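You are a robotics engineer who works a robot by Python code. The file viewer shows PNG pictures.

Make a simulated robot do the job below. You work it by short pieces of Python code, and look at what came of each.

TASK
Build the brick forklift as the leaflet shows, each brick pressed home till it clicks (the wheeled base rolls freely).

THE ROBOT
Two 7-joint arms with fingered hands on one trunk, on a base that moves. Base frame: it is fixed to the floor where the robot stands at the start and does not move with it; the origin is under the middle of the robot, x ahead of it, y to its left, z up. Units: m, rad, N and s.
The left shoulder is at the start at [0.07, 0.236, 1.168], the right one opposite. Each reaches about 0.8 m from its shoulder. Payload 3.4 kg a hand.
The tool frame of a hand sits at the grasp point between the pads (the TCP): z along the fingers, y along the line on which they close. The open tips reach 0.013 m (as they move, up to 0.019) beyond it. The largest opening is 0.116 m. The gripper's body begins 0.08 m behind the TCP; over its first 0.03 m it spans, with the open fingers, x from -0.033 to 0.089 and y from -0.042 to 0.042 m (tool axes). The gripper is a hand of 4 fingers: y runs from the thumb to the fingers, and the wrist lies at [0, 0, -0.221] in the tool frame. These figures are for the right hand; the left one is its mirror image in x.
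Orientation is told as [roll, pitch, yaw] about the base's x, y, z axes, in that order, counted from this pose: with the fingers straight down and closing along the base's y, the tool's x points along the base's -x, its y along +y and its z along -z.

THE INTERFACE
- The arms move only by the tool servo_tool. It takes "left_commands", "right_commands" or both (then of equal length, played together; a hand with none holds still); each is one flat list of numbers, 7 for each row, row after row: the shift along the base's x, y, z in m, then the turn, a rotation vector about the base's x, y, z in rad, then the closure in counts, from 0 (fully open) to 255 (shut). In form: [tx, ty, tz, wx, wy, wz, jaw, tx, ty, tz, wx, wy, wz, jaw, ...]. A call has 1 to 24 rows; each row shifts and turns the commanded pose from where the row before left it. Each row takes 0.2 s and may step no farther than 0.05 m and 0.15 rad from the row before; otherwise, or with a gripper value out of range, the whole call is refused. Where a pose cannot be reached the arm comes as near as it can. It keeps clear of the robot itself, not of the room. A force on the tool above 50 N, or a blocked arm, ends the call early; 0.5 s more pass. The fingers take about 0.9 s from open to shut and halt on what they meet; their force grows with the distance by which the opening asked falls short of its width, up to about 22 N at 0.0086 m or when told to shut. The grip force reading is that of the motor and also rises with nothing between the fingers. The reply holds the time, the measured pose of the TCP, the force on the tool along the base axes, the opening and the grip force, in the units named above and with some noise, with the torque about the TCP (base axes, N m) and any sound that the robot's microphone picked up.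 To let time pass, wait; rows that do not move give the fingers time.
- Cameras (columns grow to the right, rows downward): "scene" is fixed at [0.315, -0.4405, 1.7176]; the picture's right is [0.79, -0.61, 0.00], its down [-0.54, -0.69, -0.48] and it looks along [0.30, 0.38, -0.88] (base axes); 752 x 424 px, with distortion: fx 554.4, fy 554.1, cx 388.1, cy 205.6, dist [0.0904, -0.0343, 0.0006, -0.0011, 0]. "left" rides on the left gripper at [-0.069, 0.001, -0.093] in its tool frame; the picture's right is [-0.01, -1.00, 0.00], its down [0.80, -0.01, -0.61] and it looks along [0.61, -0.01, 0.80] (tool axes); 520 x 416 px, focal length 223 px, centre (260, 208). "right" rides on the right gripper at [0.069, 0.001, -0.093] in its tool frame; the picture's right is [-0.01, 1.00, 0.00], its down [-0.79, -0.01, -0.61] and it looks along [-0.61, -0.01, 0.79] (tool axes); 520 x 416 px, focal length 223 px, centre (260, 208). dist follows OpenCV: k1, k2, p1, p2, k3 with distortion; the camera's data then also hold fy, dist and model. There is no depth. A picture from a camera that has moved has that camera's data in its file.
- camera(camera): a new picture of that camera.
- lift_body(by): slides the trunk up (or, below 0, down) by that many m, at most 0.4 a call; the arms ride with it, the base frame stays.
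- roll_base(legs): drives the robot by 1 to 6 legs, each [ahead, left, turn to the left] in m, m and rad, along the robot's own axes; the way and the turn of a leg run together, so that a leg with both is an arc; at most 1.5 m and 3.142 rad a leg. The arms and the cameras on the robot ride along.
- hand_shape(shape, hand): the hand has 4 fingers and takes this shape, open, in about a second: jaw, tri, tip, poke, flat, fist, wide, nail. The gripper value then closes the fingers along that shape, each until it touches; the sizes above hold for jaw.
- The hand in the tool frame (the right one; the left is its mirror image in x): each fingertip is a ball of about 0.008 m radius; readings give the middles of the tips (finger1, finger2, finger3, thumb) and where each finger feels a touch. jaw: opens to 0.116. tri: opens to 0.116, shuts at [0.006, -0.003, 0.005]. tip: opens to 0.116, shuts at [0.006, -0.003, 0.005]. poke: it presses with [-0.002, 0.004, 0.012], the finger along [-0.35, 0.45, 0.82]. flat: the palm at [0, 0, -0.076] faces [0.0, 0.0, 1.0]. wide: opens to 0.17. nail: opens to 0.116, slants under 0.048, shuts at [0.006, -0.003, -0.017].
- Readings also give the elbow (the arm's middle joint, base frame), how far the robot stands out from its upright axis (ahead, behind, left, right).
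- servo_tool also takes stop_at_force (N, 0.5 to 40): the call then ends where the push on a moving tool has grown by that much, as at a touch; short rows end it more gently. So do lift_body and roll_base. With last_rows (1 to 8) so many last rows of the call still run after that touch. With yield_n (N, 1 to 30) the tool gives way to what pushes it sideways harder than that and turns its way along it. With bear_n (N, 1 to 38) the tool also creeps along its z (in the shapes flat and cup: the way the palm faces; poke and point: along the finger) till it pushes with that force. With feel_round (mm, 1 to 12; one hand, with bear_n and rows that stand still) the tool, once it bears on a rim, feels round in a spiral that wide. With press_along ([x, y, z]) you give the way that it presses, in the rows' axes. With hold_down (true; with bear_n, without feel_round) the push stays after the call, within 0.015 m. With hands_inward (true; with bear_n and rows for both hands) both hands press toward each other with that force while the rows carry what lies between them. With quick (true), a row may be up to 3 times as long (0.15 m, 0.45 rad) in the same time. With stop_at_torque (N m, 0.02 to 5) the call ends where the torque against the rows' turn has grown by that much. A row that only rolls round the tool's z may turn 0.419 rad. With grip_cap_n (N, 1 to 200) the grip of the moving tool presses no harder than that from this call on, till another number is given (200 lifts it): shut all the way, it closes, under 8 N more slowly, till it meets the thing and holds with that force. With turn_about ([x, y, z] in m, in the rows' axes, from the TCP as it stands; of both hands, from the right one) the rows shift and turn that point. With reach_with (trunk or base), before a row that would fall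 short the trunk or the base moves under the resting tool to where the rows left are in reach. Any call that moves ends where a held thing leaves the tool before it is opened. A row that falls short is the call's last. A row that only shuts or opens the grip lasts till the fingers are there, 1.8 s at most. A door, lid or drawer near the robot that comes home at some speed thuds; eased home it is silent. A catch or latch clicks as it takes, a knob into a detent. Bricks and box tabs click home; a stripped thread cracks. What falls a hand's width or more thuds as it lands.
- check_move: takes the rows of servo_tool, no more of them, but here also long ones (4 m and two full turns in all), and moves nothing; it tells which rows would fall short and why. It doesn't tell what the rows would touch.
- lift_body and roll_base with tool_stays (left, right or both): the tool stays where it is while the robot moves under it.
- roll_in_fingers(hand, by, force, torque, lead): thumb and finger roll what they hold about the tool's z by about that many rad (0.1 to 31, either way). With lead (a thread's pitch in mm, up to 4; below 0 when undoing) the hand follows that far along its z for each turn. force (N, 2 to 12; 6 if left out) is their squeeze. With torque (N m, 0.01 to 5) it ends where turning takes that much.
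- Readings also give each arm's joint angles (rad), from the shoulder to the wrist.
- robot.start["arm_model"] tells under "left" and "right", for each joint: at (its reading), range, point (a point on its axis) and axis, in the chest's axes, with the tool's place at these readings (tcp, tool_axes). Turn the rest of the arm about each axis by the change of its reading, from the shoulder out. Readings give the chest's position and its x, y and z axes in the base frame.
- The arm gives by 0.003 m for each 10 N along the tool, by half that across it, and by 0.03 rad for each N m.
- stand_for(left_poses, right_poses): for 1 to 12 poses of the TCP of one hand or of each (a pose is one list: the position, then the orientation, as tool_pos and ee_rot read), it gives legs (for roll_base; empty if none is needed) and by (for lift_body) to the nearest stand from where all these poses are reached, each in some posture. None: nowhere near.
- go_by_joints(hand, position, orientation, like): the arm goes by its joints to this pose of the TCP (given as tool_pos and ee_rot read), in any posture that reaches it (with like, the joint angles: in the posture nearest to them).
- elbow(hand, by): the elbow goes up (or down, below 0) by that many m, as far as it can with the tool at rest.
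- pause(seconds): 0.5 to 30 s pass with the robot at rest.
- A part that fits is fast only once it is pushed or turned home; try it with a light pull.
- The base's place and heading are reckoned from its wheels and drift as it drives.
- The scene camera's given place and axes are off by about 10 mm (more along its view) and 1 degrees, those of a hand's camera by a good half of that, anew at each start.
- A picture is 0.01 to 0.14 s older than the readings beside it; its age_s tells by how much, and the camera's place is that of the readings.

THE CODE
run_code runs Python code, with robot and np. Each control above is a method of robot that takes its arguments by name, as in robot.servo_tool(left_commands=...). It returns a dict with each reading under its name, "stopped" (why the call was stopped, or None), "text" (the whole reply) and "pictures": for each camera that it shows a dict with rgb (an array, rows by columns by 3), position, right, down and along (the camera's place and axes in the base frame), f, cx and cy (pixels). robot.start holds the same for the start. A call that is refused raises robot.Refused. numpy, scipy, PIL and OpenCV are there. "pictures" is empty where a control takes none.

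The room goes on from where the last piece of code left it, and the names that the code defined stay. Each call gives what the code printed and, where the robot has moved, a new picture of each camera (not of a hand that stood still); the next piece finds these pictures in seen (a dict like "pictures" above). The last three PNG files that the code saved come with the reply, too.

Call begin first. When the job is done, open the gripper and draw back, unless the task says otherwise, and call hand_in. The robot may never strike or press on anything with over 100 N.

Request:
begin()

```text
The code runs in /workdir/runs/start0.
t: 0.0
left_tool_pos: [0.4927, 0.126, 1.1107]
left_ee_rot: [0.0, 0.001, -0.001]
left_wrist_force: [0.3, -0.2, 0.1]
left_moment: [-0.01, 0.01, -0.01]
left_gripper_width: 0.1157
left_finger_force: 0.0
left_shape: jaw
left_fingertips: [[-0.0192, 0.0659, 0.0043], [0.019, 0.0654, 0.0051], [0.0184, -0.0659, 0.0047], [-0.0182, -0.0662, 0.0057]]
left_joint angles: [1.792, 0.534, -1.36, 1.487, -1.4, 1.906, -0.569]
left_elbow: [0.3067, 0.348, 1.2279]
right_tool_pos: [0.3863, -0.2755, 1.1132]
right_ee_rot: [0.001, -0.001, -0.002]
right_wrist_force: [-0.3, -0.1, 0.1]
right_moment: [-0.01, -0.05, -0.02]
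right_gripper_width: 0.1158
right_finger_force: 0.0
right_shape: jaw
right_fingertips: [[0.019, 0.0658, 0.0055], [-0.0195, 0.0659, 0.0042], [-0.0195, -0.0655, 0.005], [0.019, -0.0659, 0.0051]]
right_joint angles: [-0.166, 2.264, 0.468, 2.016, -0.857, 1.475, 2.208]
right_elbow: [0.126, -0.4388, 1.345]
trunk travel left (down, up): [-0.675, 0.265]
robot x, y, heading: [0.0007, 0.0004, -0.002]
stands out: [0.588, 0.263, 0.421, 0.517]
chest position: [0.0034, 0.0001, 1.1676]
chest axes: [[1.0, 0.0, -0.0025], [0.0, 1.0, 0.0006], [0.0025, -0.0006, 1.0]]
at 0 s; pictures: scene, right, left
```

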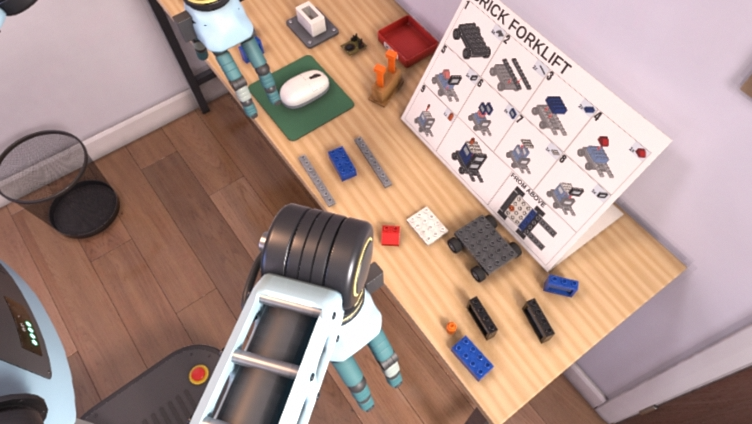

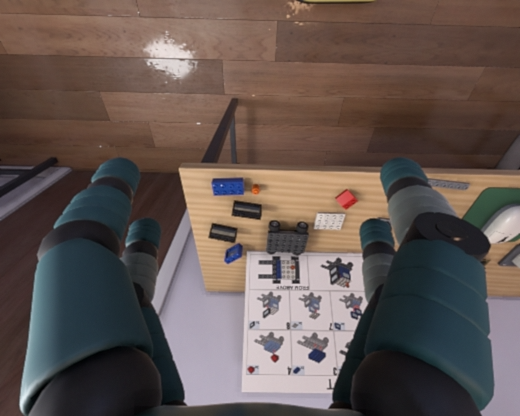

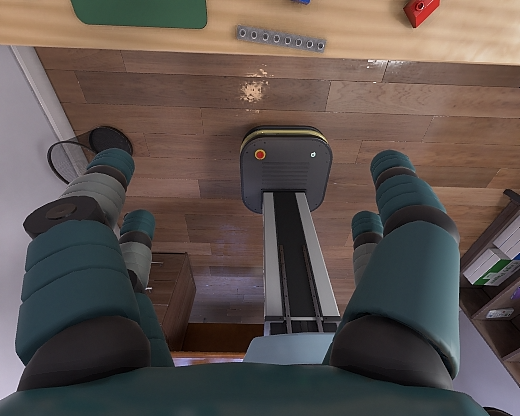

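```python
import cv2, os
from PIL import Image
print(robot.start.keys())
for k,p in robot.start['pictures'].items():
    print(k,{a:(b if a!='rgb' else b.shape) for a,b in p.items()})
print(robot.start['arm_model'])
im=robot.start['pictures']['scene']['rgb']
def save(im,name,s=1,box=None):
    if box: im=im[box[1]:box[3],box[0]:box[2]]
    im=cv2.resize(np.ascontiguousarray(im),None,fx=s,fy=s,interpolation=cv2.INTER_CUBIC)
    Image.fromarray(im).save(name)
save(im,'a.png',4,(390,0,690,280))
save(im,'b.png',4,(280,120,600,400))
print(os.getcwd(),os.listdir('.'))
```

```text
dict_keys(['stopped', 'text', 't', 'left_tool_pos', 'left_ee_rot', 'left_wrist_force', 'left_moment', 'left_gripper_width', 'left_finger_force', 'left_shape', 'left_fingertips', 'left_joint angles', 'left_elbow', 'right_tool_pos', 'right_ee_rot', 'right_wrist_force', 'right_moment', 'right_gripper_width', 'right_finger_force', 'right_shape', 'right_fingertips', 'right_joint angles', 'right_elbow', 'trunk travel left (down, up)', 'robot x, y, heading', 'stands out', 'chest position', 'chest axes', 'pictures', 'arm_model'])
scene {'position': array([ 0.315 , -0.4405,  1.7176]), 'right': array([ 0.7887, -0.6148,  0.    ]), 'down': array([-0.5385, -0.6909, -0.4823]), 'along': array([ 0.2965,  0.3804, -0.876 ]), 'f': 554.4, 'cx': 388.1, 'cy': 205.6, 'fy': 554.1, 'dist': array([ 0.0904, -0.0343,  0.0006, -0.0011,  0.    ]), 'model': 'radial', 'age_s': 0.048, 'rgb': (424, 752, 3)}
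right {'position': array([ 0.3172, -0.2747,  1.2061]), 'right': array([0.0114, 0.9999, 0.0018]), 'down': array([ 0.7953, -0.0101,  0.6061]), 'along': array([ 0.6061, -0.0055, -0.7953]), 'f': 222.6, 'cx': 260.0, 'cy': 208.0, 'age_s': 0.035, 'rgb': (416, 520, 3)}
left {'position': array([0.5614, 0.1267, 1.2049]), 'right': array([ 8.5e-03, -1.0e+00, -6.0e-04]), 'down': array([-0.7946, -0.0072,  0.607 ]), 'along': array([-0.607 , -0.0047, -0.7946]), 'f': 222.6, 'cx': 260.0, 'cy': 208.0, 'age_s': 0.055, 'rgb': (416, 520, 3)}
{'left': {'at': [1.7928, 0.5339, -1.35944, 1.48632, -1.39923, 1.9052, -0.5688], 'range': [[-1.15192, 2.96706], [-0.40143, 2.56563], [-2.56563, 2.56563], [0.03491, 2.51327], [-2.86234, 2.86234], [-2.00713, 2.00713], [-3.00197, 3.00197]], 'point': [[0.067, 0.1698, 0.0002], [0.067, 0.2367, 0.0001], [0.1359, 0.2785, 0.0158], [0.3091, 0.3518, 0.0615], [0.3813, 0.2912, 0.0984], [0.4861, 0.127, 0.1666], [0.4863, 0.1269, 0.1116]], 'axis': [[0.0, -1.0, 0.0006], [-0.2227, 0.0005, 0.9749], [-0.8392, -0.5091, -0.1914], [0.3218, -0.1811, -0.9293], [-0.5076, 0.7956, -0.3307], [0.8424, 0.5388, 0.0031], [-0.004, 0.0006, 1.0]], 'slides': [False, False, False, False, False, False, False], 'tcp': [0.487, 0.1268, -0.0548], 'tool_axes': [[-1.0, -0.0002, -0.004], [-0.0002, 1.0, -0.0006], [0.004, -0.0006, -1.0]]}, 'right': {'at': [-0.16546, 2.26317, 0.46827, 2.01498, -0.85713, 1.47445, 2.20854], 'range': [[-1.15192, 2.96706], [-0.40143, 2.56563], [-2.56563, 2.56563], [0.03491, 2.51327], [-2.86234, 2.86234], [-2.00713, 2.00713], [-3.00197, 3.00197]], 'point': [[0.067, -0.1685, 0.0004], [0.067, -0.2354, 0.0004], [0.0755, -0.2986, 0.0521], [0.1222, -0.4376, 0.1785], [0.2143, -0.3966, 0.1883], [0.3797, -0.2746, 0.1693], [0.3799, -0.2746, 0.1143]], 'axis': [[0.0, -1.0, 0.0006], [-0.9868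, 0.0001, 0.1622], [0.1036, -0.7693, 0.6304], [-0.334, 0.5701, 0.7506], [0.8014, 0.5909, -0.0922], [-0.5937, 0.8047, -0.0033], [0.0052, -0.0003, -1.0]], 'slides': [False, False, False, False, False, False, False], 'tcp': [0.3808, -0.2747, -0.0522], 'tool_axes': [[-1.0, 0.002, -0.0052], [0.002, 1.0, -0.0003], [0.0052, -0.0003, -1.0]]}}
/workdir/runs/start0 ['now.json', '.link', '.new', 'a.png', '.mark', '.shown', 'printed.txt', 'pics', 'b.png']
at 0 s; pictures: a.png, b.png
```

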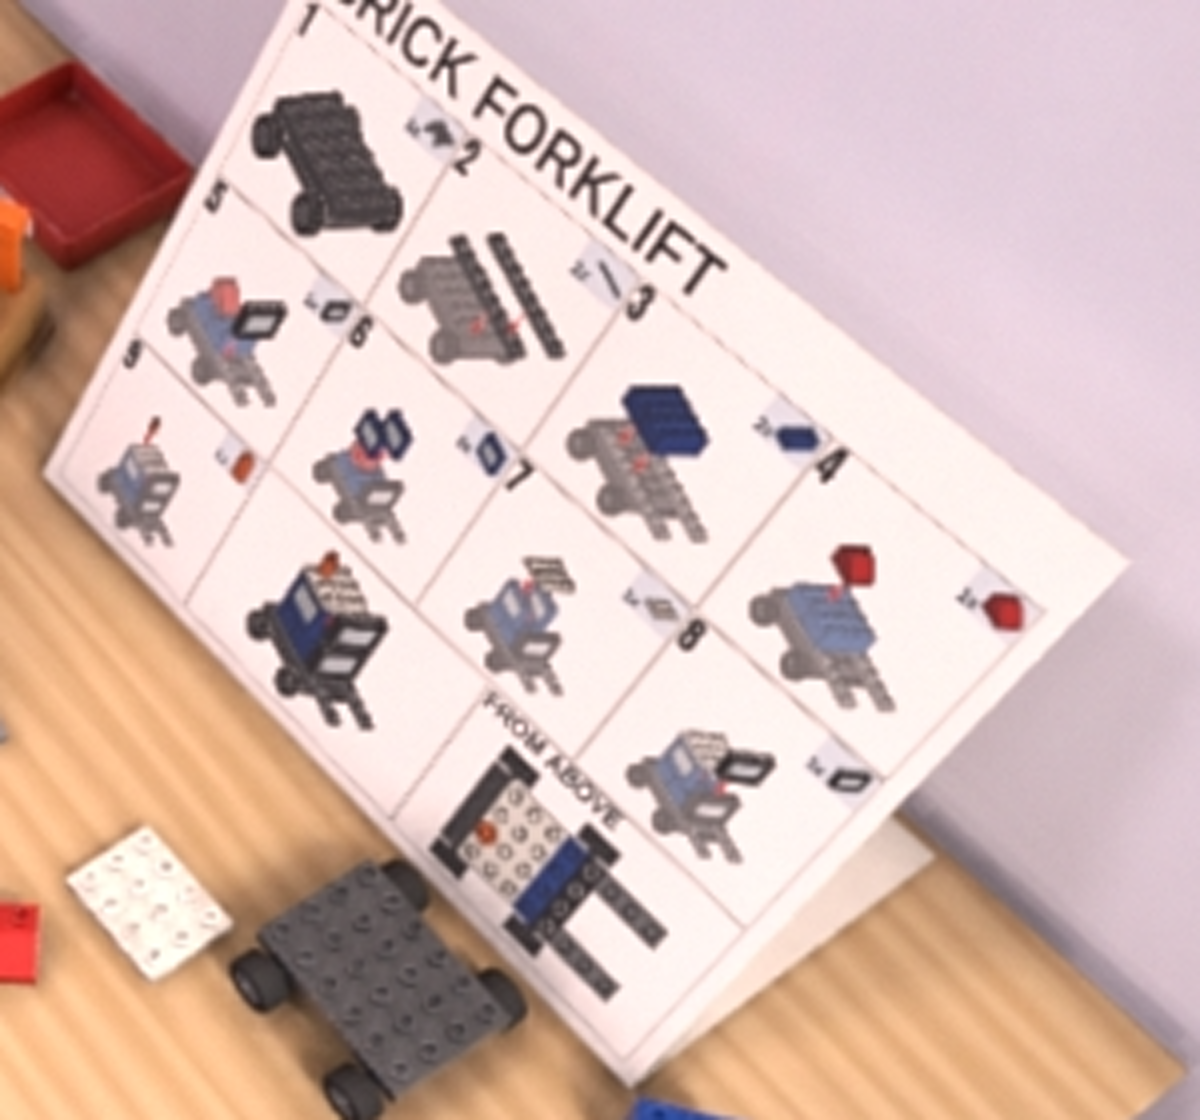

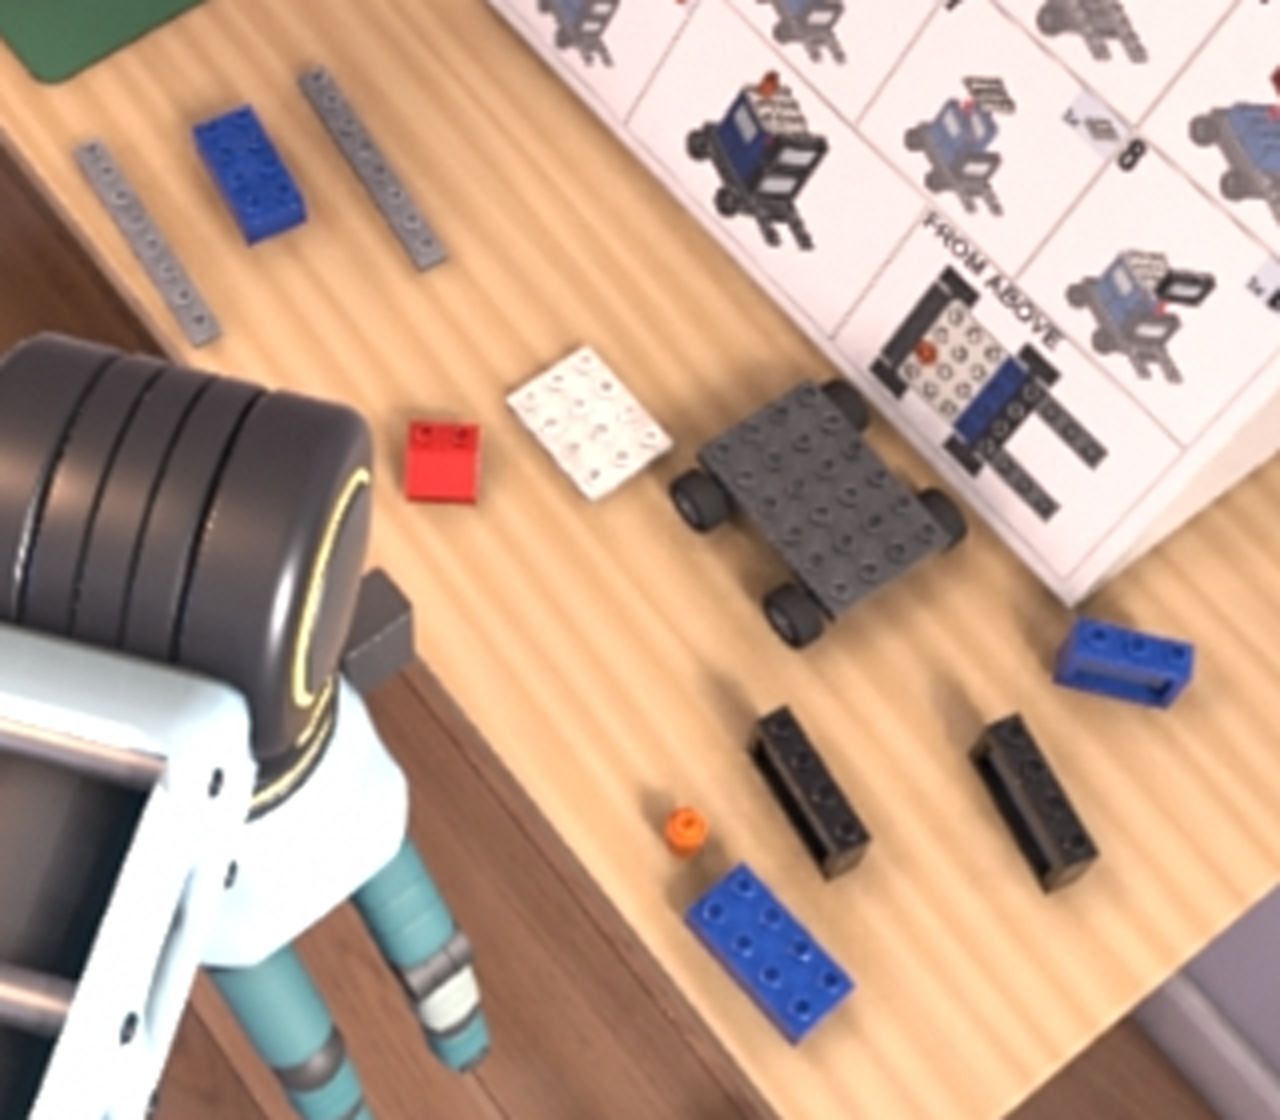

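```python
from scipy.spatial.transform import Rotation as Rot
np.set_printoptions(precision=4,suppress=True,linewidth=160)
def ray(p,u,v):
    K=np.array([[p['f'],0,p['cx']],[0,p.get('fy',p['f']),p['cy']],[0,0,1.]])
    if 'dist' in p:
        x,y=cv2.undistortPoints(np.array([[[u,v]]],float),K,np.array(p['dist']))[0,0]
    else: x,y=(u-p['cx'])/p['f'],(v-p['cy'])/p['f']
    d=p['right']*x+p['down']*y+p['along']
    return np.array(p['position']),d/np.linalg.norm(d)
def onz(p,u,v,z):
    o,d=ray(p,u,v); return o+d*(z-o[2])/d[2]
def proj(p,X):
    X=np.atleast_2d(X)-p['position']
    c=np.stack([X@p['right'],X@p['down'],X@p['along']],1)
    K=np.array([[p['f'],0,p['cx']],[0,p.get('fy',p['f']),p['cy']],[0,0,1.]])
    r,_=cv2.projectPoints(c,np.zeros(3),np.zeros(3),K,np.array(p.get('dist',np.zeros(5))))
    return r[:,0]
def tri(obs):
    A=np.zeros((3,3));b=np.zeros(3);rs=[]
    for p,u,v in obs:
        o,d=ray(p,u,v);M=np.eye(3)-np.outer(d,d);A+=M;b+=M@o;rs.append((o,M))
    X=np.linalg.solve(A,b)
    return X,np.array([np.linalg.norm(M@(X-o)) for o,M in rs])
P=robot.start['pictures'];S=P['scene'];R=P['right'];L=P['left']
print('orange',tri([(S,451.5,327),(R,256,188)]))
print('white',tri([(S,427,225),(R,330,220)]))
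print('corner',tri([(S,686,268),(R,207,290)]))
print('plate',tri([(S,316.5,181),(L,281,39)]))
print('leaflet corner',tri([(S,672,140),(R,241,392)]))
print('leaflet corner low',tri([(S,548,271),(R,248,252)]))
print(robot.start['text'])
```

```text
orange (array([ 0.5671, -0.2885,  0.8051]), array([0.0037, 0.0037]))
white (array([ 0.6516, -0.1202,  0.8149]), array([0.0036, 0.0036]))
corner (array([ 0.9688, -0.4571,  0.7885]), array([0.0027, 0.0027]))
plate (array([0.5577, 0.0962, 0.7803]), array([0.003, 0.003]))
leaflet corner (array([ 0.9135, -0.3208,  1.0673]), array([0.0008, 0.0008]))
leaflet corner low (array([ 0.7663, -0.3152,  0.8057]), array([0.0047, 0.0047]))
t: 0.0
left_tool_pos: [0.4927, 0.126, 1.1107]
left_ee_rot: [0.0, 0.001, -0.001]
left_wrist_force: [0.3, -0.2, 0.1]
left_moment: [-0.01, 0.01, -0.01]
left_gripper_width: 0.1157
left_finger_force: 0.0
left_shape: jaw
left_fingertips: [[-0.0192, 0.0659, 0.0043], [0.019, 0.0654, 0.0051], [0.0184, -0.0659, 0.0047], [-0.0182, -0.0662, 0.0057]]
left_joint angles: [1.792, 0.534, -1.36, 1.487, -1.4, 1.906, -0.569]
left_elbow: [0.3067, 0.348, 1.2279]
right_tool_pos: [0.3863, -0.2755, 1.1132]
right_ee_rot: [0.001, -0.001, -0.002]
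right_wrist_force: [-0.3, -0.1, 0.1]
right_moment: [-0.01, -0.05, -0.02]
right_gripper_width: 0.1158
right_finger_force: 0.0
right_shape: jaw
right_fingertips: [[0.019, 0.0658, 0.0055], [-0.0195, 0.0659, 0.0042], [-0.0195, -0.0655, 0.005], [0.019, -0.0659, 0.0051]]
right_joint angles: [-0.166, 2.264, 0.468, 2.016, -0.857, 1.475, 2.208]
right_elbow: [0.126, -0.4388, 1.345]
trunk travel left (down, up): [-0.675, 0.265]
robot x, y, heading: [0.0007, 0.0004, -0.002]
stands out: [0.588, 0.263, 0.421, 0.517]
chest position: [0.0034, 0.0001, 1.1676]
chest axes: [[1.0, 0.0, -0.0025], [0.0, 1.0, 0.0006], [0.0025, -0.0006, 1.0]]
at 0 s; pictures: none, as the robot has not moved
```

```python
print('leg',onz(R,236,100,0.0),'base front',onz(L,290,125,0.15),onz(L,240,150,0.15),onz(L,333,150,0.15))
ZT=0.795
for n,uv in dict(plateA=(316.5,181),plateB=(373,162),blue1=(342,162),red=(390,235),white=(427,225),base=(486,245),orange=(451,327),blue2=(472,357),blk1=(482,316),blk2=(539,319),win1=(562,283),win2=(252,46),e1=(500,423),e2=(200,62)).items():
    print(n,onz(S,*uv,ZT+0.01))
R0=np.diag([-1.,1,-1])
def rm(e): return Rot.from_euler('xyz',e).as_matrix()@R0
def eul(M): return Rot.from_matrix(M@R0.T).as_euler('xyz')
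print(robot.stand_for(right_poses=[[0.55,0.08,0.80,0,0,0],[0.78,-0.35,0.80,0,0,0],[0.56,-0.35,0.8,0,0,0],[0.68,-0.2,0.95,0,0,0]],left_poses=[[0.6,0.35,0.8,0,0,0],[0.66,-0.15,0.82,0,0,3.14]])['text'])
```

```text
leg [ 0.5596 -0.3947  0.    ] base front [ 0.2415 -0.0146  0.15  ] [0.1177 0.2231 0.15  ] [ 0.1217 -0.2395  0.15  ]
plateA [0.5486 0.083  0.805 ]
plateB [0.6606 0.0511 0.805 ]
blue1 [0.6126 0.0884 0.805 ]
red [ 0.5889 -0.0947  0.805 ]
white [ 0.6553 -0.1205  0.805 ]
base [ 0.7133 -0.2168  0.805 ]
orange [ 0.5645 -0.2913  0.805 ]
blue2 [ 0.5589 -0.349   0.805 ]
blk1 [ 0.6181 -0.309   0.805 ]
blk2 [ 0.69   -0.3706  0.805 ]
win1 [ 0.7673 -0.3498  0.805 ]
win2 [0.6345 0.4565 0.805 ]
e1 [ 0.5259 -0.4479  0.805 ]
e2 [0.5218 0.4834 0.805 ]
legs: [[0.3, -0.075, 0.0]]
by: 0.0
at 0 s; pictures: scene
```

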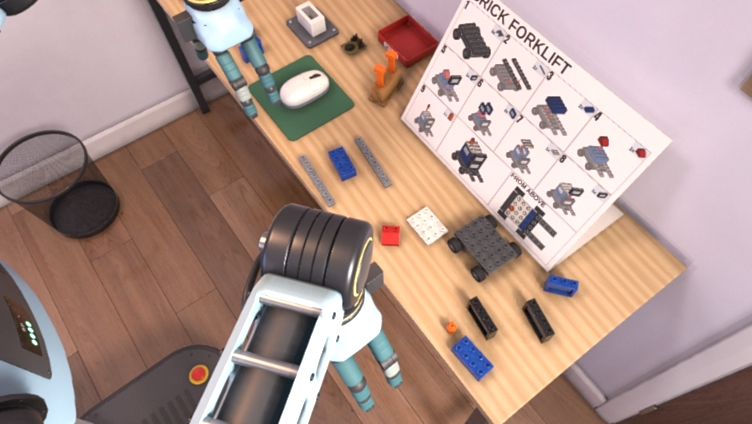

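```python
st={}
def upd(r):
    global st
    st.update({k:v for k,v in r.items() if k not in('pictures',)})
    return r
r=upd(robot.roll_base(legs=[[0.22,0,0]]))
print(r['text'])
```

```text
t: 2.6
left_tool_pos: [0.7165, 0.1247, 1.1113]
left_ee_rot: [0.002, 0.001, -0.001]
left_wrist_force: [-0.1, 0.6, -0.1]
left_moment: [-0.01, 0.0, 0.0]
left_gripper_width: 0.1157
left_finger_force: 0.0
left_shape: jaw
left_fingertips: [[-0.0192, 0.0659, 0.0043], [0.019, 0.0654, 0.0051], [0.0184, -0.0659, 0.0047], [-0.0182, -0.0662, 0.0057]]
left_joint angles: [1.792, 0.534, -1.36, 1.487, -1.398, 1.906, -0.569]
left_elbow: [0.5381, 0.3484, 1.2301]
right_tool_pos: [0.6097, -0.2773, 1.114]
right_ee_rot: [0.003, -0.001, -0.003]
right_wrist_force: [0.4, 0.0, -0.4]
right_moment: [0.02, 0.03, -0.02]
right_gripper_width: 0.1158
right_finger_force: 0.0
right_shape: jaw
right_fingertips: [[0.019, 0.0658, 0.0055], [-0.0195, 0.0659, 0.0042], [-0.0195, -0.0655, 0.005], [0.019, -0.0659, 0.0051]]
right_joint angles: [-0.164, 2.264, 0.468, 2.016, -0.855, 1.475, 2.21]
right_elbow: [0.3504, -0.4384, 1.3431]
trunk travel left (down, up): [-0.675, 0.265]
robot x, y, heading: [0.2278, -0.0023, 0.002]
stands out: [0.587, 0.263, 0.421, 0.517]
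chest position: [0.2256, -0.0019, 1.1682]
chest axes: [[1.0, -0.0008, -0.0019], [0.0008, 1.0, 0.0005], [0.0019, -0.0005, 1.0]]
at 3 s; pictures: scene, right, left
```

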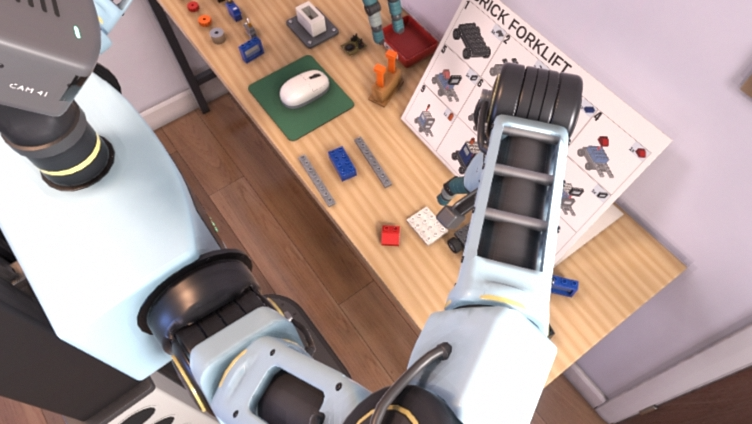

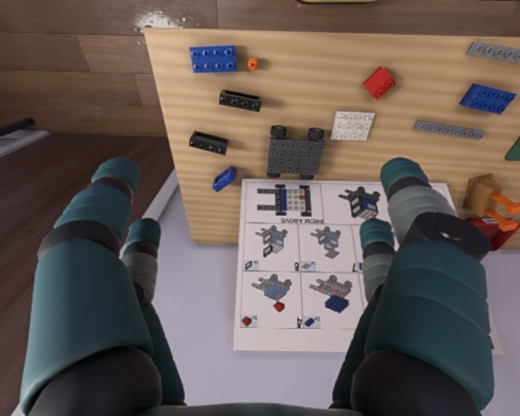

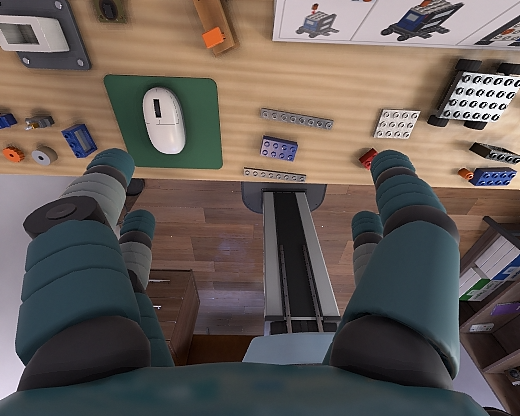

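```python
CAM={'right':np.array([0.069,0.001,-0.093]),'left':np.array([-0.069,0.001,-0.093])}
jaw={'left':0,'right':0}
def pose(h): return np.array(st[h+'_tool_pos']),rm(st[h+'_ee_rot'])
def rows_to(p0,M0,p1,M1,j,step=0.04,astep=0.13,nmin=1):
    d=np.array(p1)-p0; w=Rot.from_matrix(M1@M0.T).as_rotvec()
    n=max(nmin,int(np.ceil(np.linalg.norm(d)/step)),int(np.ceil(np.linalg.norm(w)/astep)))
    return [list(d/n)+list(w/n)+[j] for _ in range(n)]
def flat(rows): return [float(x) for r in rows for x in r]
def servo(h,rows,**k):
    r=None
    for i in range(0,len(rows),24):
        r=upd(robot.servo_tool(**{h+'_commands':flat(rows[i:i+24])},**k))
        if r['stopped']: print('STOPPED',r['stopped']); break
    return r
def brief(h):
    return f"{h} p={np.array(st[h+'_tool_pos'])} e={np.array(st[h+'_ee_rot'])} F={st[h+'_wrist_force']} M={st[h+'_moment']} w={st[h+'_gripper_width']} g={st[h+'_finger_force']}"
def extra(r):
    keys=set(k for k in robot.start.keys())
    return [l for l in r['text'].split('\n') if l.split(':')[0] not in keys]
def move(h,p=None,e=None,step=0.04,astep=0.13,quiet=False,**k):
    p0,M0=pose(h)
    p=p0 if p is None else np.array(p,float)
    M1=M0 if e is None else (rm(e) if np.ndim(e)==1 else e)
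    r=servo(h,rows_to(p0,M0,p,M1,jaw[h],step,astep),**k)
    ex=extra(r)
    if not quiet or ex: print(brief(h),ex)
    return r
def chk(h,p,e):
    p0,M0=pose(h)
    rows=rows_to(p0,M0,np.array(p,float),rm(e),jaw[h],0.05,0.2)
    r=robot.check_move(**{h+'_commands':flat(rows[:24])})
    print(r['text'])
def shot(c):
    r=robot.camera(camera=c); upd(r); return r['pictures'][c]
chk('right',[0.79,-0.22,1.04],[0,-0.42,0])
r=move('right',[0.79,-0.22,1.04],[0,-0.42,0])
print(r['pictures'].keys())
p=shot('right'); lf=[p]
save(p['rgb'][::-1,::-1],'a.png',2.5)
```

```text
every row is in reach
right fingertips at the last pose, as now bent (base frame): [[0.774, -0.153, 1.028], [0.808, -0.153, 1.043], [0.808, -0.285, 1.044], [0.774, -0.285, 1.028]]
right p=[ 0.7893 -0.2193  1.0376] e=[-0.003 -0.412  0.002] F=[-0.3, -0.2, 0.1] M=[-0.02, -0.02, 0.01] w=0.1158 g=0.1 ["right joints allow a turn about the tool's z of: [0.524, -5.411]"]
dict_keys([])
at 4 s; pictures: scene, right, a.png
```

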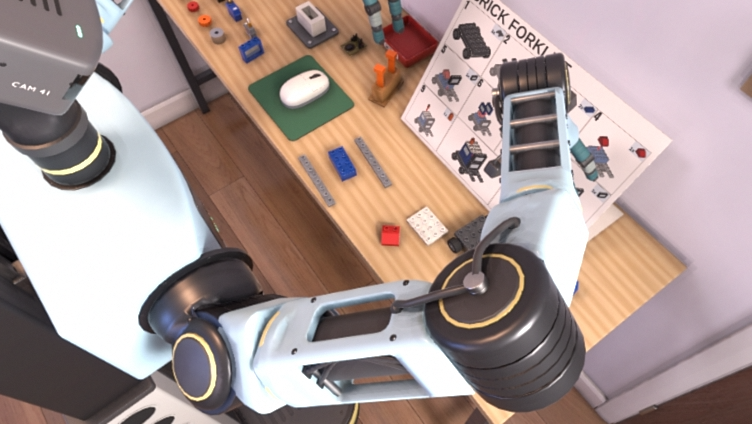

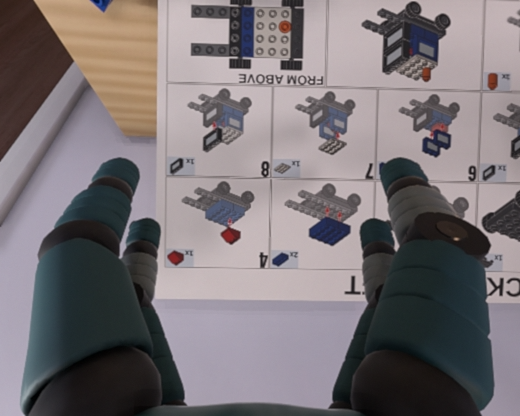

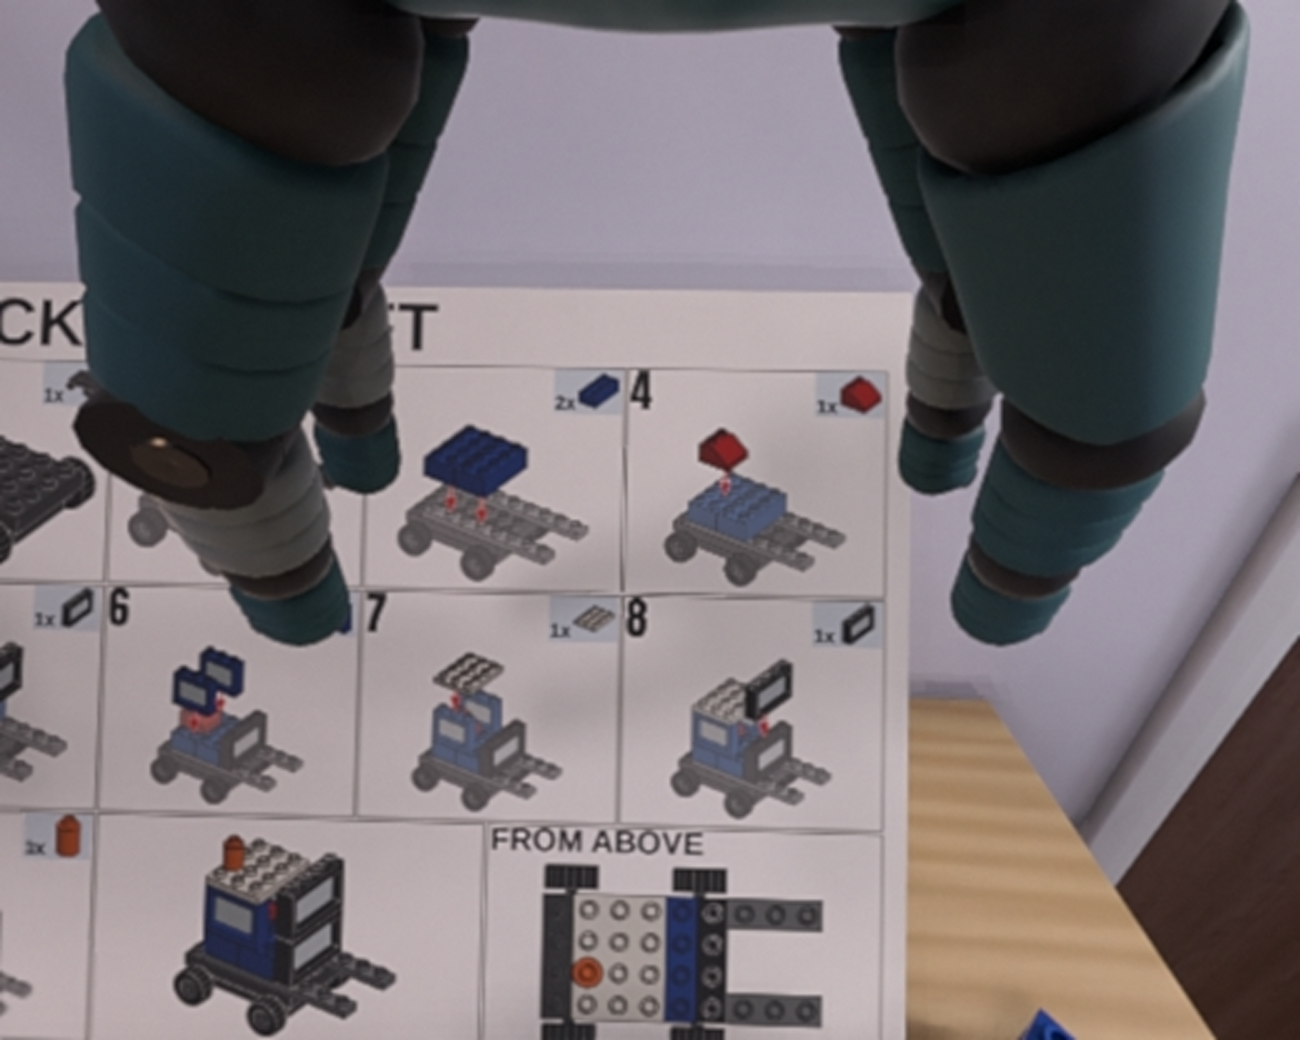

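```python
p1=lf[0]
r=move('right',[0.72,-0.12,1.0],[0,-0.42,0])
p2=shot('right'); lf.append(p2)
save(p2['rgb'],'a.png',2.5)
save(p1['rgb'],'b.png',2.5)
```

```text
right p=[ 0.7193 -0.1189  1.0015] e=[ 0.004 -0.422  0.   ] F=[-0.7, 0.3, -0.2] M=[0.01, -0.01, -0.01] w=0.1158 g=0.1 ["right joints allow a turn about the tool's z of: [0.0, -5.934]"]
at 7 s; pictures: scene, right, a.png, b.png
```

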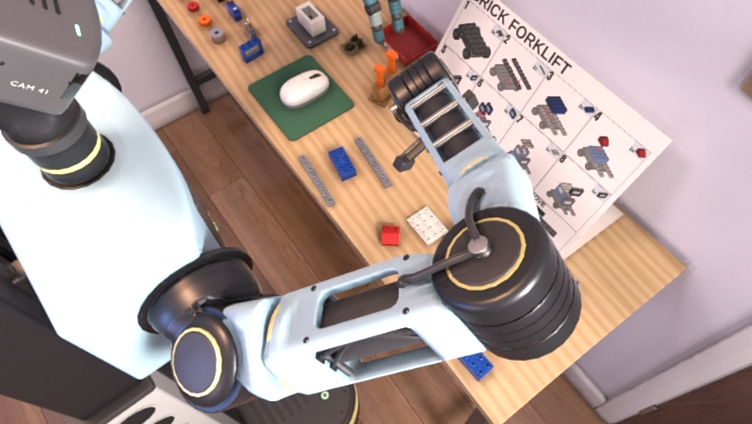

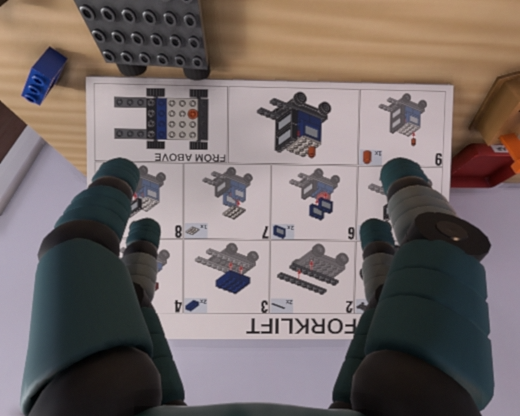

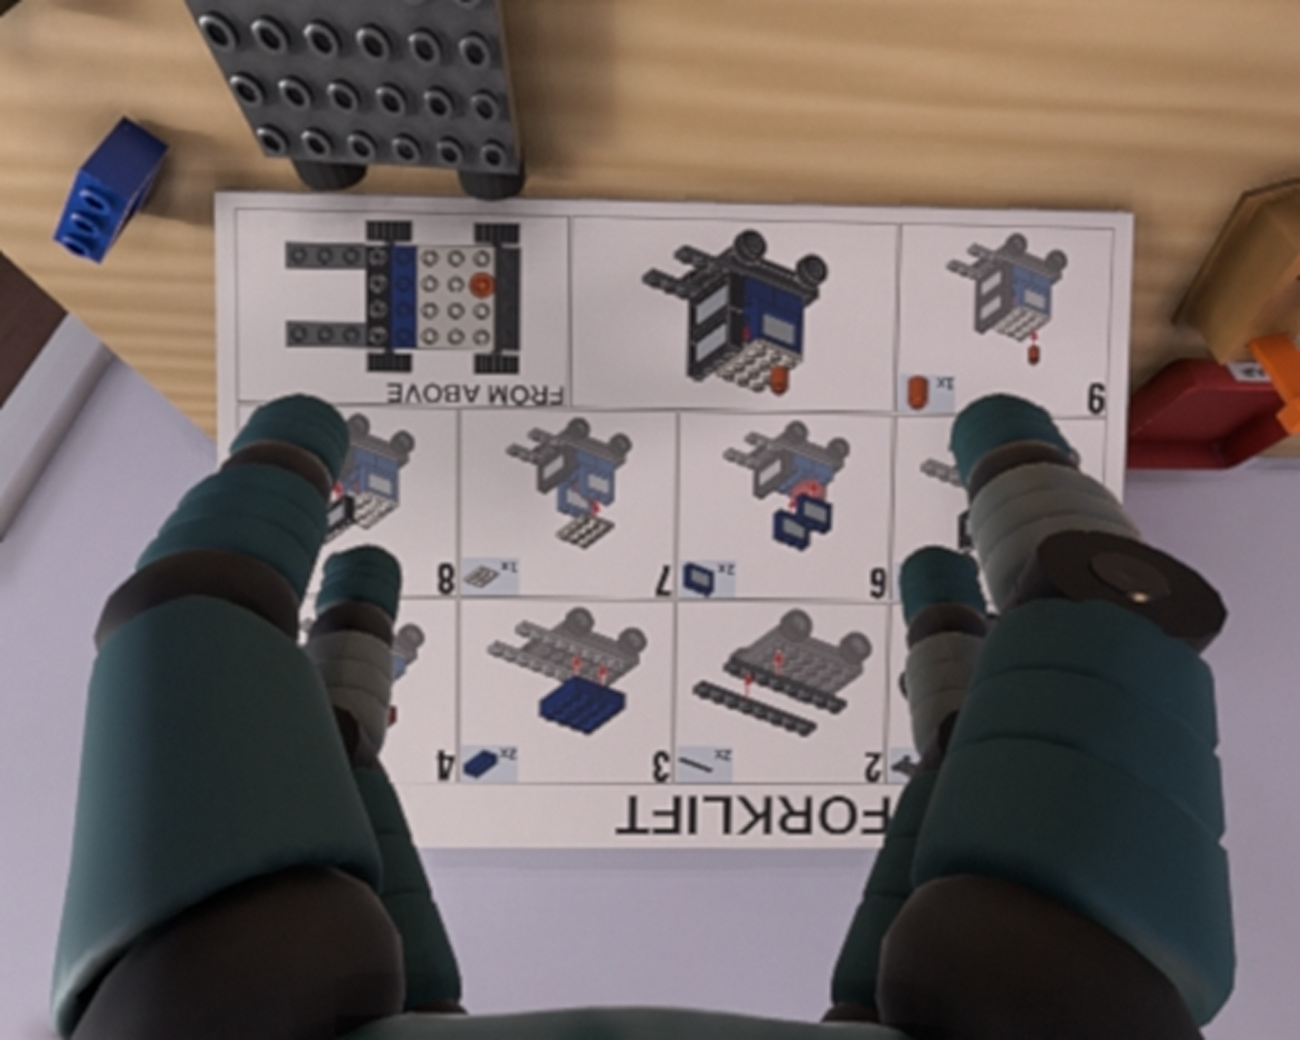

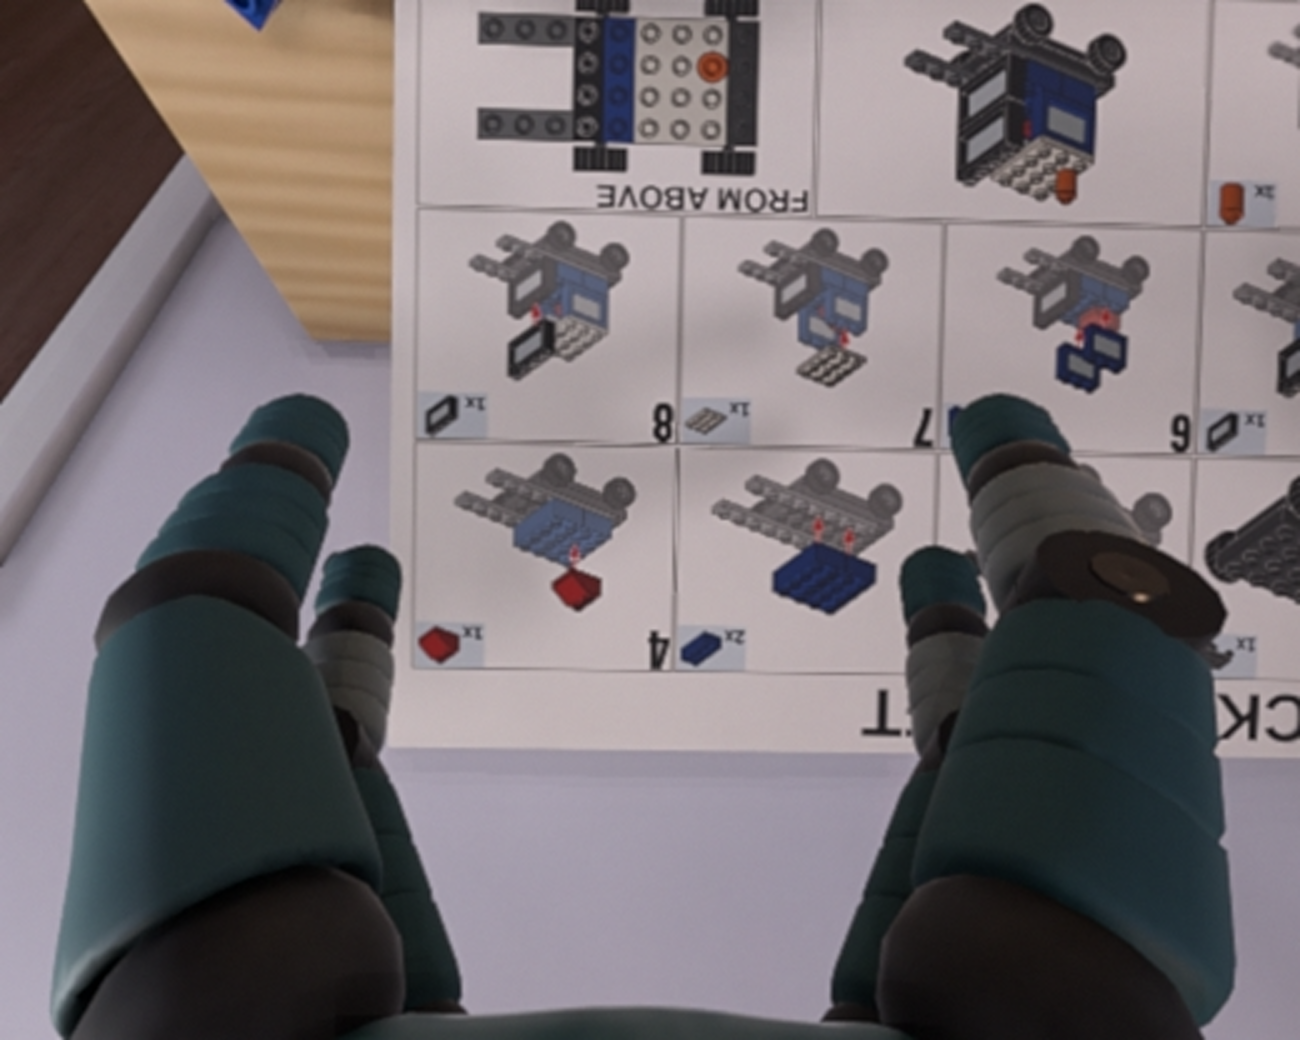

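```python
def u(x,y,s=2.5): return ((x+0.5)/s-0.5,(y+0.5)/s-0.5)
pr=[((817,215),(570,406)),((682,218),(460,406)),((944,224),(679,412)),((1203,229),(896,415)),((678,444),(458,598)),((938,451),(676,599)),((674,672),(458,782)),((712,66),(482,285)),((418,208),(239,402))]
X=[]
for a,b in pr:
    x,e=tri([(p1,*u(*a)),(p2,*u(*b))]);print(x,e);X.append(x)
X=np.array(X);c0=X.mean(0);U,s,Vt=np.linalg.svd(X-c0);nL=Vt[2]*(-np.sign(Vt[2][0]));print(c0,nL,(X-c0)@nL)
def onpl(p,uu,vv):
    o,d=ray(p,uu,vv);return o+d*((c0-o)@nL)/(d@nL)
for q in [(215,192),(1133,213),(1113,228),(236,208)]: print(onpl(p2,*u(*q)))
print(onpl(p1,*u(390,745)))
print(st['right_joint angles'])
```

```text
[ 0.8182 -0.1552  0.8894] [0.001 0.001]
[ 0.8204 -0.2068  0.887 ] [0.0011 0.0011]
[ 0.8221 -0.1051  0.8901] [0.0008 0.0008]
[ 0.8248 -0.0035  0.8906] [0.0006 0.0006]
[ 0.8612 -0.2084  0.9659] [0.0005 0.0005]
[ 0.8658 -0.1071  0.9659] [0.0009 0.0009]
[ 0.9065 -0.2104  1.0412] [0.0012 0.0012]
[ 0.7899 -0.195   0.8414] [0.0005 0.0005]
[ 0.8169 -0.3085  0.8858] [0.0006 0.0006]
[ 0.8362 -0.1667  0.9175] [-0.867   0.0165  0.498 ] [ 0.0018 -0.0021 -0.0004 -0.0008  0.0017 -0.0006 -0.0001  0.0017 -0.0014]
[ 0.7681 -0.3164  0.8039]
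[0.7792 0.1065 0.8092]
[0.7825 0.0971 0.8152]
[ 0.7718 -0.3071  0.8101]
[ 0.9193 -0.3204  1.0672]
[-0.887, 2.539, 0.951, 2.033, -1.581, 1.054, 2.937]
at 7 s; pictures: none, as the robot has not moved
```

```python
ey=np.cross([0,0,1.],nL);ey/=np.linalg.norm(ey)  # to the reader's right
ez=np.cross(nL,ey)
print(ey,ez)
def lpt(y,z):
    x=c0[0]-((y-c0[1])*nL[1]+(z-c0[2])*nL[2])/nL[0]; return np.array([x,y,z])
def viewpose(pt,th=-0.85,gap=0.045,row=100):
    M=rm([0,th,0])
    al=M@np.array([-0.606,0,0.795]);dn=M@np.array([-0.795,0,-0.606])
    d=al+dn*(row-208)/222.6;d/=np.linalg.norm(d)
    off=M@CAM['right']
    t=(gap+off@nL)/(-d@nL)
    return pt-d*t-off
def rect(p,pt,w=0.11,h=0.095,res=0.00016):
    a=np.arange(-w/2,w/2,res);b=np.arange(h/2,-h/2,-res)
    A,B=np.meshgrid(a,b);Xs=pt+A.reshape(-1,1)*ey+B.reshape(-1,1)*ez
    Xc=Xs-p['position'];zc=Xc@p['along']
    uu=(Xc@p['right']/zc*p['f']+p['cx']).reshape(A.shape).astype('f4');vv=(Xc@p['down']/zc*p['f']+p['cy']).reshape(A.shape).astype('f4')
    return cv2.remap(np.ascontiguousarray(p['rgb']),uu,vv,cv2.INTER_CUBIC)
cols=[0.046,-0.056,-0.158,-0.259];rws=[1.003,0.927,0.852]
for y,z in [(cols[1],rws[0]),(cols[0],rws[1]),(cols[3],rws[2])]:
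    q=viewpose(lpt(y,z));print(q);chk('right',q,[0,-0.85,0])
```

```text
[-0.019  -0.9998  0.    ] [ 0.4979 -0.0095  0.8672]
[ 0.8729 -0.057   1.0681]
right hand would fall short: row 2, 3, 4 (row 2: joint 1, 2 at its end (1 is at the shoulder); short by 0.017 m and 0.035 rad; another posture of the arm reaches the last pose; with reach_with the robot looks for a place from which the rows are in reach)
right fingertips at the last pose, as now bent (base frame): [[0.865, 0.008, 1.052], [0.89, 0.008, 1.08], [0.89, -0.124, 1.081], [0.865, -0.124, 1.052]]
[0.8312 0.045  0.9921]
right hand would fall short: row 1, 2, 3, 4 (row 1: joint 1, 2, 7 at its end (1 is at the shoulder); short by 0.012 m and 0.017 rad; the last pose is in reach with the trunk moved by -0.1 m; with reach_with the robot looks for a place from which the rows are in reach)
right fingertips at the last pose, as now bent (base frame): [[0.823, 0.11, 0.976], [0.848, 0.11, 1.004], [0.848, -0.022, 1.005], [0.823, -0.022, 0.976]]
[ 0.7823 -0.26    0.9171]
right hand would fall short: row 3, 4 (row 3: joint 1, 7 at its end (1 is at the shoulder); short by 0.01 m and 0.035 rad; another posture of the arm reaches the last pose; with reach_with the robot looks for a place from which the rows are in reach)
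right fingertips at the last pose, as now bent (base frame): [[0.774, -0.195, 0.901], [0.799, -0.195, 0.93], [0.799, -0.327, 0.93], [0.774, -0.327, 0.901]]
at 7 s; pictures: scene
```

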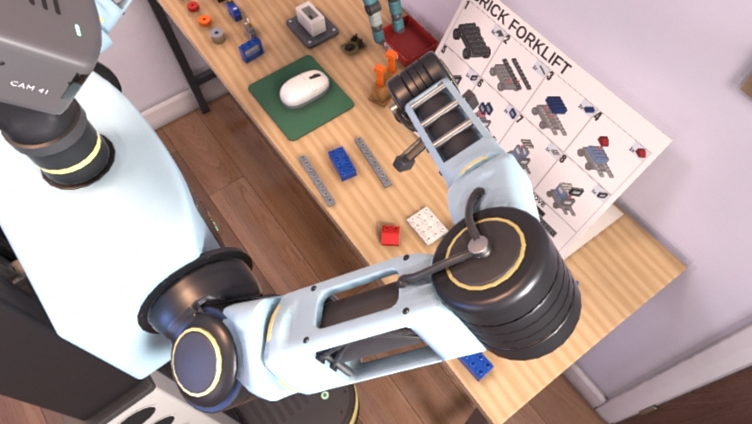

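```python
from scipy.optimize import least_squares
AM=robot.start['arm_model']
def fk(h,q,pts=False):
    m=AM[h];Rr=np.eye(3);t=np.zeros(3);P_=[]
    for i in range(7):
        a=np.array(m['axis'][i]);a/=np.linalg.norm(a);p=np.array(m['point'][i])
        P_.append(Rr@p+t)
        Q=Rot.from_rotvec(a*(q[i]-m['at'][i])).as_matrix()
        t=Rr@(p-Q@p)+t;Rr=Rr@Q
    C=np.array(st['chest axes']).T;c=np.array(st['chest position'])
    pos=C@(Rr@np.array(m['tcp'])+t)+c;M=C@Rr@np.array(m['tool_axes']).T
    if pts: return pos,M,np.array([C@x+c for x in P_])
    return pos,M
for h in('left','right'):
    p,M=fk(h,st[h+'_joint angles']);print(p,eul(M),st[h+'_tool_pos'],st[h+'_ee_rot'])
def ik(h,p,e,q0=None,n=1,seed=0):
    rg=np.array(AM[h]['range']);M1=rm(e);mid=rg.mean(1);hw=(rg[:,1]-rg[:,0])/2
    def f(q):
        pp,M=fk(h,q)
        return np.r_[(pp-p)*10,Rot.from_matrix(M@M1.T).as_rotvec()*2,0.03*((q-mid)/hw)**3]
    rs=np.random.RandomState(seed);out=[]
    for i in range(n):
        x0=np.clip(q0,rg[:,0]+1e-3,rg[:,1]-1e-3) if (q0 is not None and i==0) else mid+hw*rs.uniform(-.8,.8,7)
        s=least_squares(f,x0,bounds=(rg[:,0],rg[:,1]),max_nfev=60)
        if np.linalg.norm(s.fun[:6])<0.02 and not any(np.abs(s.x-o).max()<0.3 for o in out): out.append(s.x)
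    return out
import time;t0=time.time()
for e,p in [([0,-0.85,0],[0.8,-0.15,1.0]),([0,0,0],[0.62,-0.15,0.85]),([0,0,1.57],[0.62,-0.15,0.85]),([0,0,3.14],[0.62,-0.15,0.85]),([0,0,-1.57],[0.62,-0.15,0.85])]:
    print(e,p)
    for q in ik('right',np.array(p),e,n=8): print('  ',q.round(2),'elbow',fk('right',q,True)[2][3])
print(time.time()-t0)
```

```text
[0.7147 0.1251 1.1118] [ 0.0004 -0.001  -0.0007] [0.7164, 0.1246, 1.1111] [0.0, 0.001, -0.001]
[ 0.7181 -0.1195  1.0028] [ 0.0031 -0.4252 -0.0005] [0.7193, -0.1189, 1.0015] [0.004, -0.422, 0.0]
[0, -0.85, 0] [0.8, -0.15, 1.0]
   [ 1.09  0.78 -1.12  2.05 -2.6   1.43  2.69] elbow [ 0.4896 -0.411   1.0824]
   [ 0.37 -0.23 -0.17  2.05  2.86  1.59  1.61] elbow [ 0.4174 -0.1703  0.9321]
   [ 1.38  0.84 -1.43  2.05  0.65 -1.33 -0.29] elbow [ 0.4958 -0.4217  1.1339]
   [ 0.68  0.5  -0.65  2.05  0.28 -1.59 -0.81] elbow [ 0.4686 -0.3541  0.9908]
[0, 0, 0] [0.62, -0.15, 0.85]
   [ 1.29  0.84 -1.58  2.05 -1.84  1.46  2.79] elbow [ 0.49   -0.4226  1.1126]
   [ 1.36  0.84 -1.66  2.05  1.33 -1.42 -0.34] elbow [ 0.4935 -0.4223  1.1248]
[0, 0, 1.57] [0.62, -0.15, 0.85]
   [ 1.42  0.84 -1.73  2.05 -1.78  1.38  1.24] elbow [ 0.4964 -0.4213  1.135 ]
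   [ 1.38  0.84 -1.68  2.05  1.34 -1.41 -1.91] elbow [ 0.4943 -0.4221  1.1279]
   [-1.15  2.53  0.77  2.05 -1.48  0.94  1.27] elbow [ 0.5183 -0.3773  1.2477]
[0, 0, 3.14] [0.62, -0.15, 0.85]
   [ 1.43  0.84 -1.73  2.05 -1.78  1.38 -0.33] elbow [ 0.4965 -0.4213  1.1353]
   [ 1.19  0.84 -1.48  2.05  1.26 -1.52  2.77] elbow [ 0.4851 -0.4223  1.097 ]
[0, 0, -1.57] [0.62, -0.15, 0.85]
   [ 1.44  0.84 -1.75  2.05 -1.78  1.37 -1.9 ] elbow [ 0.4972 -0.4209  1.1379]
   [-1.15  2.53  0.78  2.05 -1.48  0.94 -1.88] elbow [ 0.5183 -0.3774  1.2474]
3.43752384185791
at 7 s; pictures: none, as the robot has not moved
```

```python
r=move('left',[0.70,0.45,1.03],[0,0,0])
pL=shot('left')
r=move('right',[0.56,-0.32,1.13],[0,-0.3,0])
qs=ik('right',np.array([0.58,-0.34,1.13]),[0,-0.6,0],q0=[1.38,0.84,-1.43,2.05,0.65,-1.33,-0.29])
print(qs)
try:
    r=upd(robot.go_by_joints(hand='right',position=[0.58,-0.34,1.13],orientation=[0,-0.6,0],like=[float(x) for x in qs[0]]))
    print(r['text'])
except robot.Refused as e: print('refused',e)
save(pL['rgb'],'a.png',2.5)
```

```text
left p=[0.6986 0.4522 1.0301] e=[ 0.     0.001 -0.001] F=[0.9, 0.7, -0.1] M=[-0.02, 0.0, 0.0] w=0.1157 g=0.0 ["left joints allow a turn about the tool's z of: [1.571, -4.363]"]
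right p=[ 0.5602 -0.3236  1.132 ] e=[ 0.    -0.305 -0.002] F=[-0.5, -0.5, -0.9] M=[-0.01, 0.03, -0.02] w=0.1158 g=0.0 ["right joints allow a turn about the tool's z of: [0.524, -5.236]"]
[array([ 1.2725,  1.9855, -0.6656,  2.4911,  1.8097, -1.3473, -0.9373])]
t: 16.9
left_tool_pos: [0.6992, 0.4501, 1.0303]
left_ee_rot: [0.0, 0.001, -0.001]
left_wrist_force: [-1.0, 0.1, 0.8]
left_moment: [-0.02, 0.0, -0.01]
left_gripper_width: 0.1157
left_finger_force: 0.0
left_shape: jaw
left_fingertips: [[-0.0192, 0.0659, 0.0043], [0.019, 0.0654, 0.0051], [0.0184, -0.0659, 0.0047], [-0.0182, -0.0662, 0.0057]]
left_joint angles: [1.768, 1.265, -1.567, 1.482, -1.529, 1.766, -1.351]
left_elbow: [0.4018, 0.4893, 1.1905]
right_tool_pos: [0.5796, -0.3419, 1.1302]
right_ee_rot: [0.002, -0.599, 0.001]
right_wrist_force: [0.0, 0.0, -0.3]
right_moment: [-0.01, 0.0, -0.01]
right_gripper_width: 0.1159
right_finger_force: 0.0
right_shape: jaw
right_fingertips: [[0.019, 0.0658, 0.0055], [-0.0195, 0.0659, 0.0042], [-0.0195, -0.0655, 0.005], [0.019, -0.0659, 0.0051]]
right_joint angles: [1.264, 2.009, -0.66, 2.498, 1.822, -1.33, -0.946]
right_elbow: [0.2048, -0.4923, 1.2235]
trunk travel left (down, up): [-0.675, 0.265]
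robot x, y, heading: [0.2278, -0.0023, 0.002]
stands out: [0.571, 0.263, 0.546, 0.566]
chest position: [0.2246, -0.0004, 1.1707]
chest axes: [[1.0, -0.0008, -0.0015], [0.0008, 1.0, -0.0002], [0.0015, 0.0002, 1.0]]
at 17 s; pictures: scene, right, left, a.png
```

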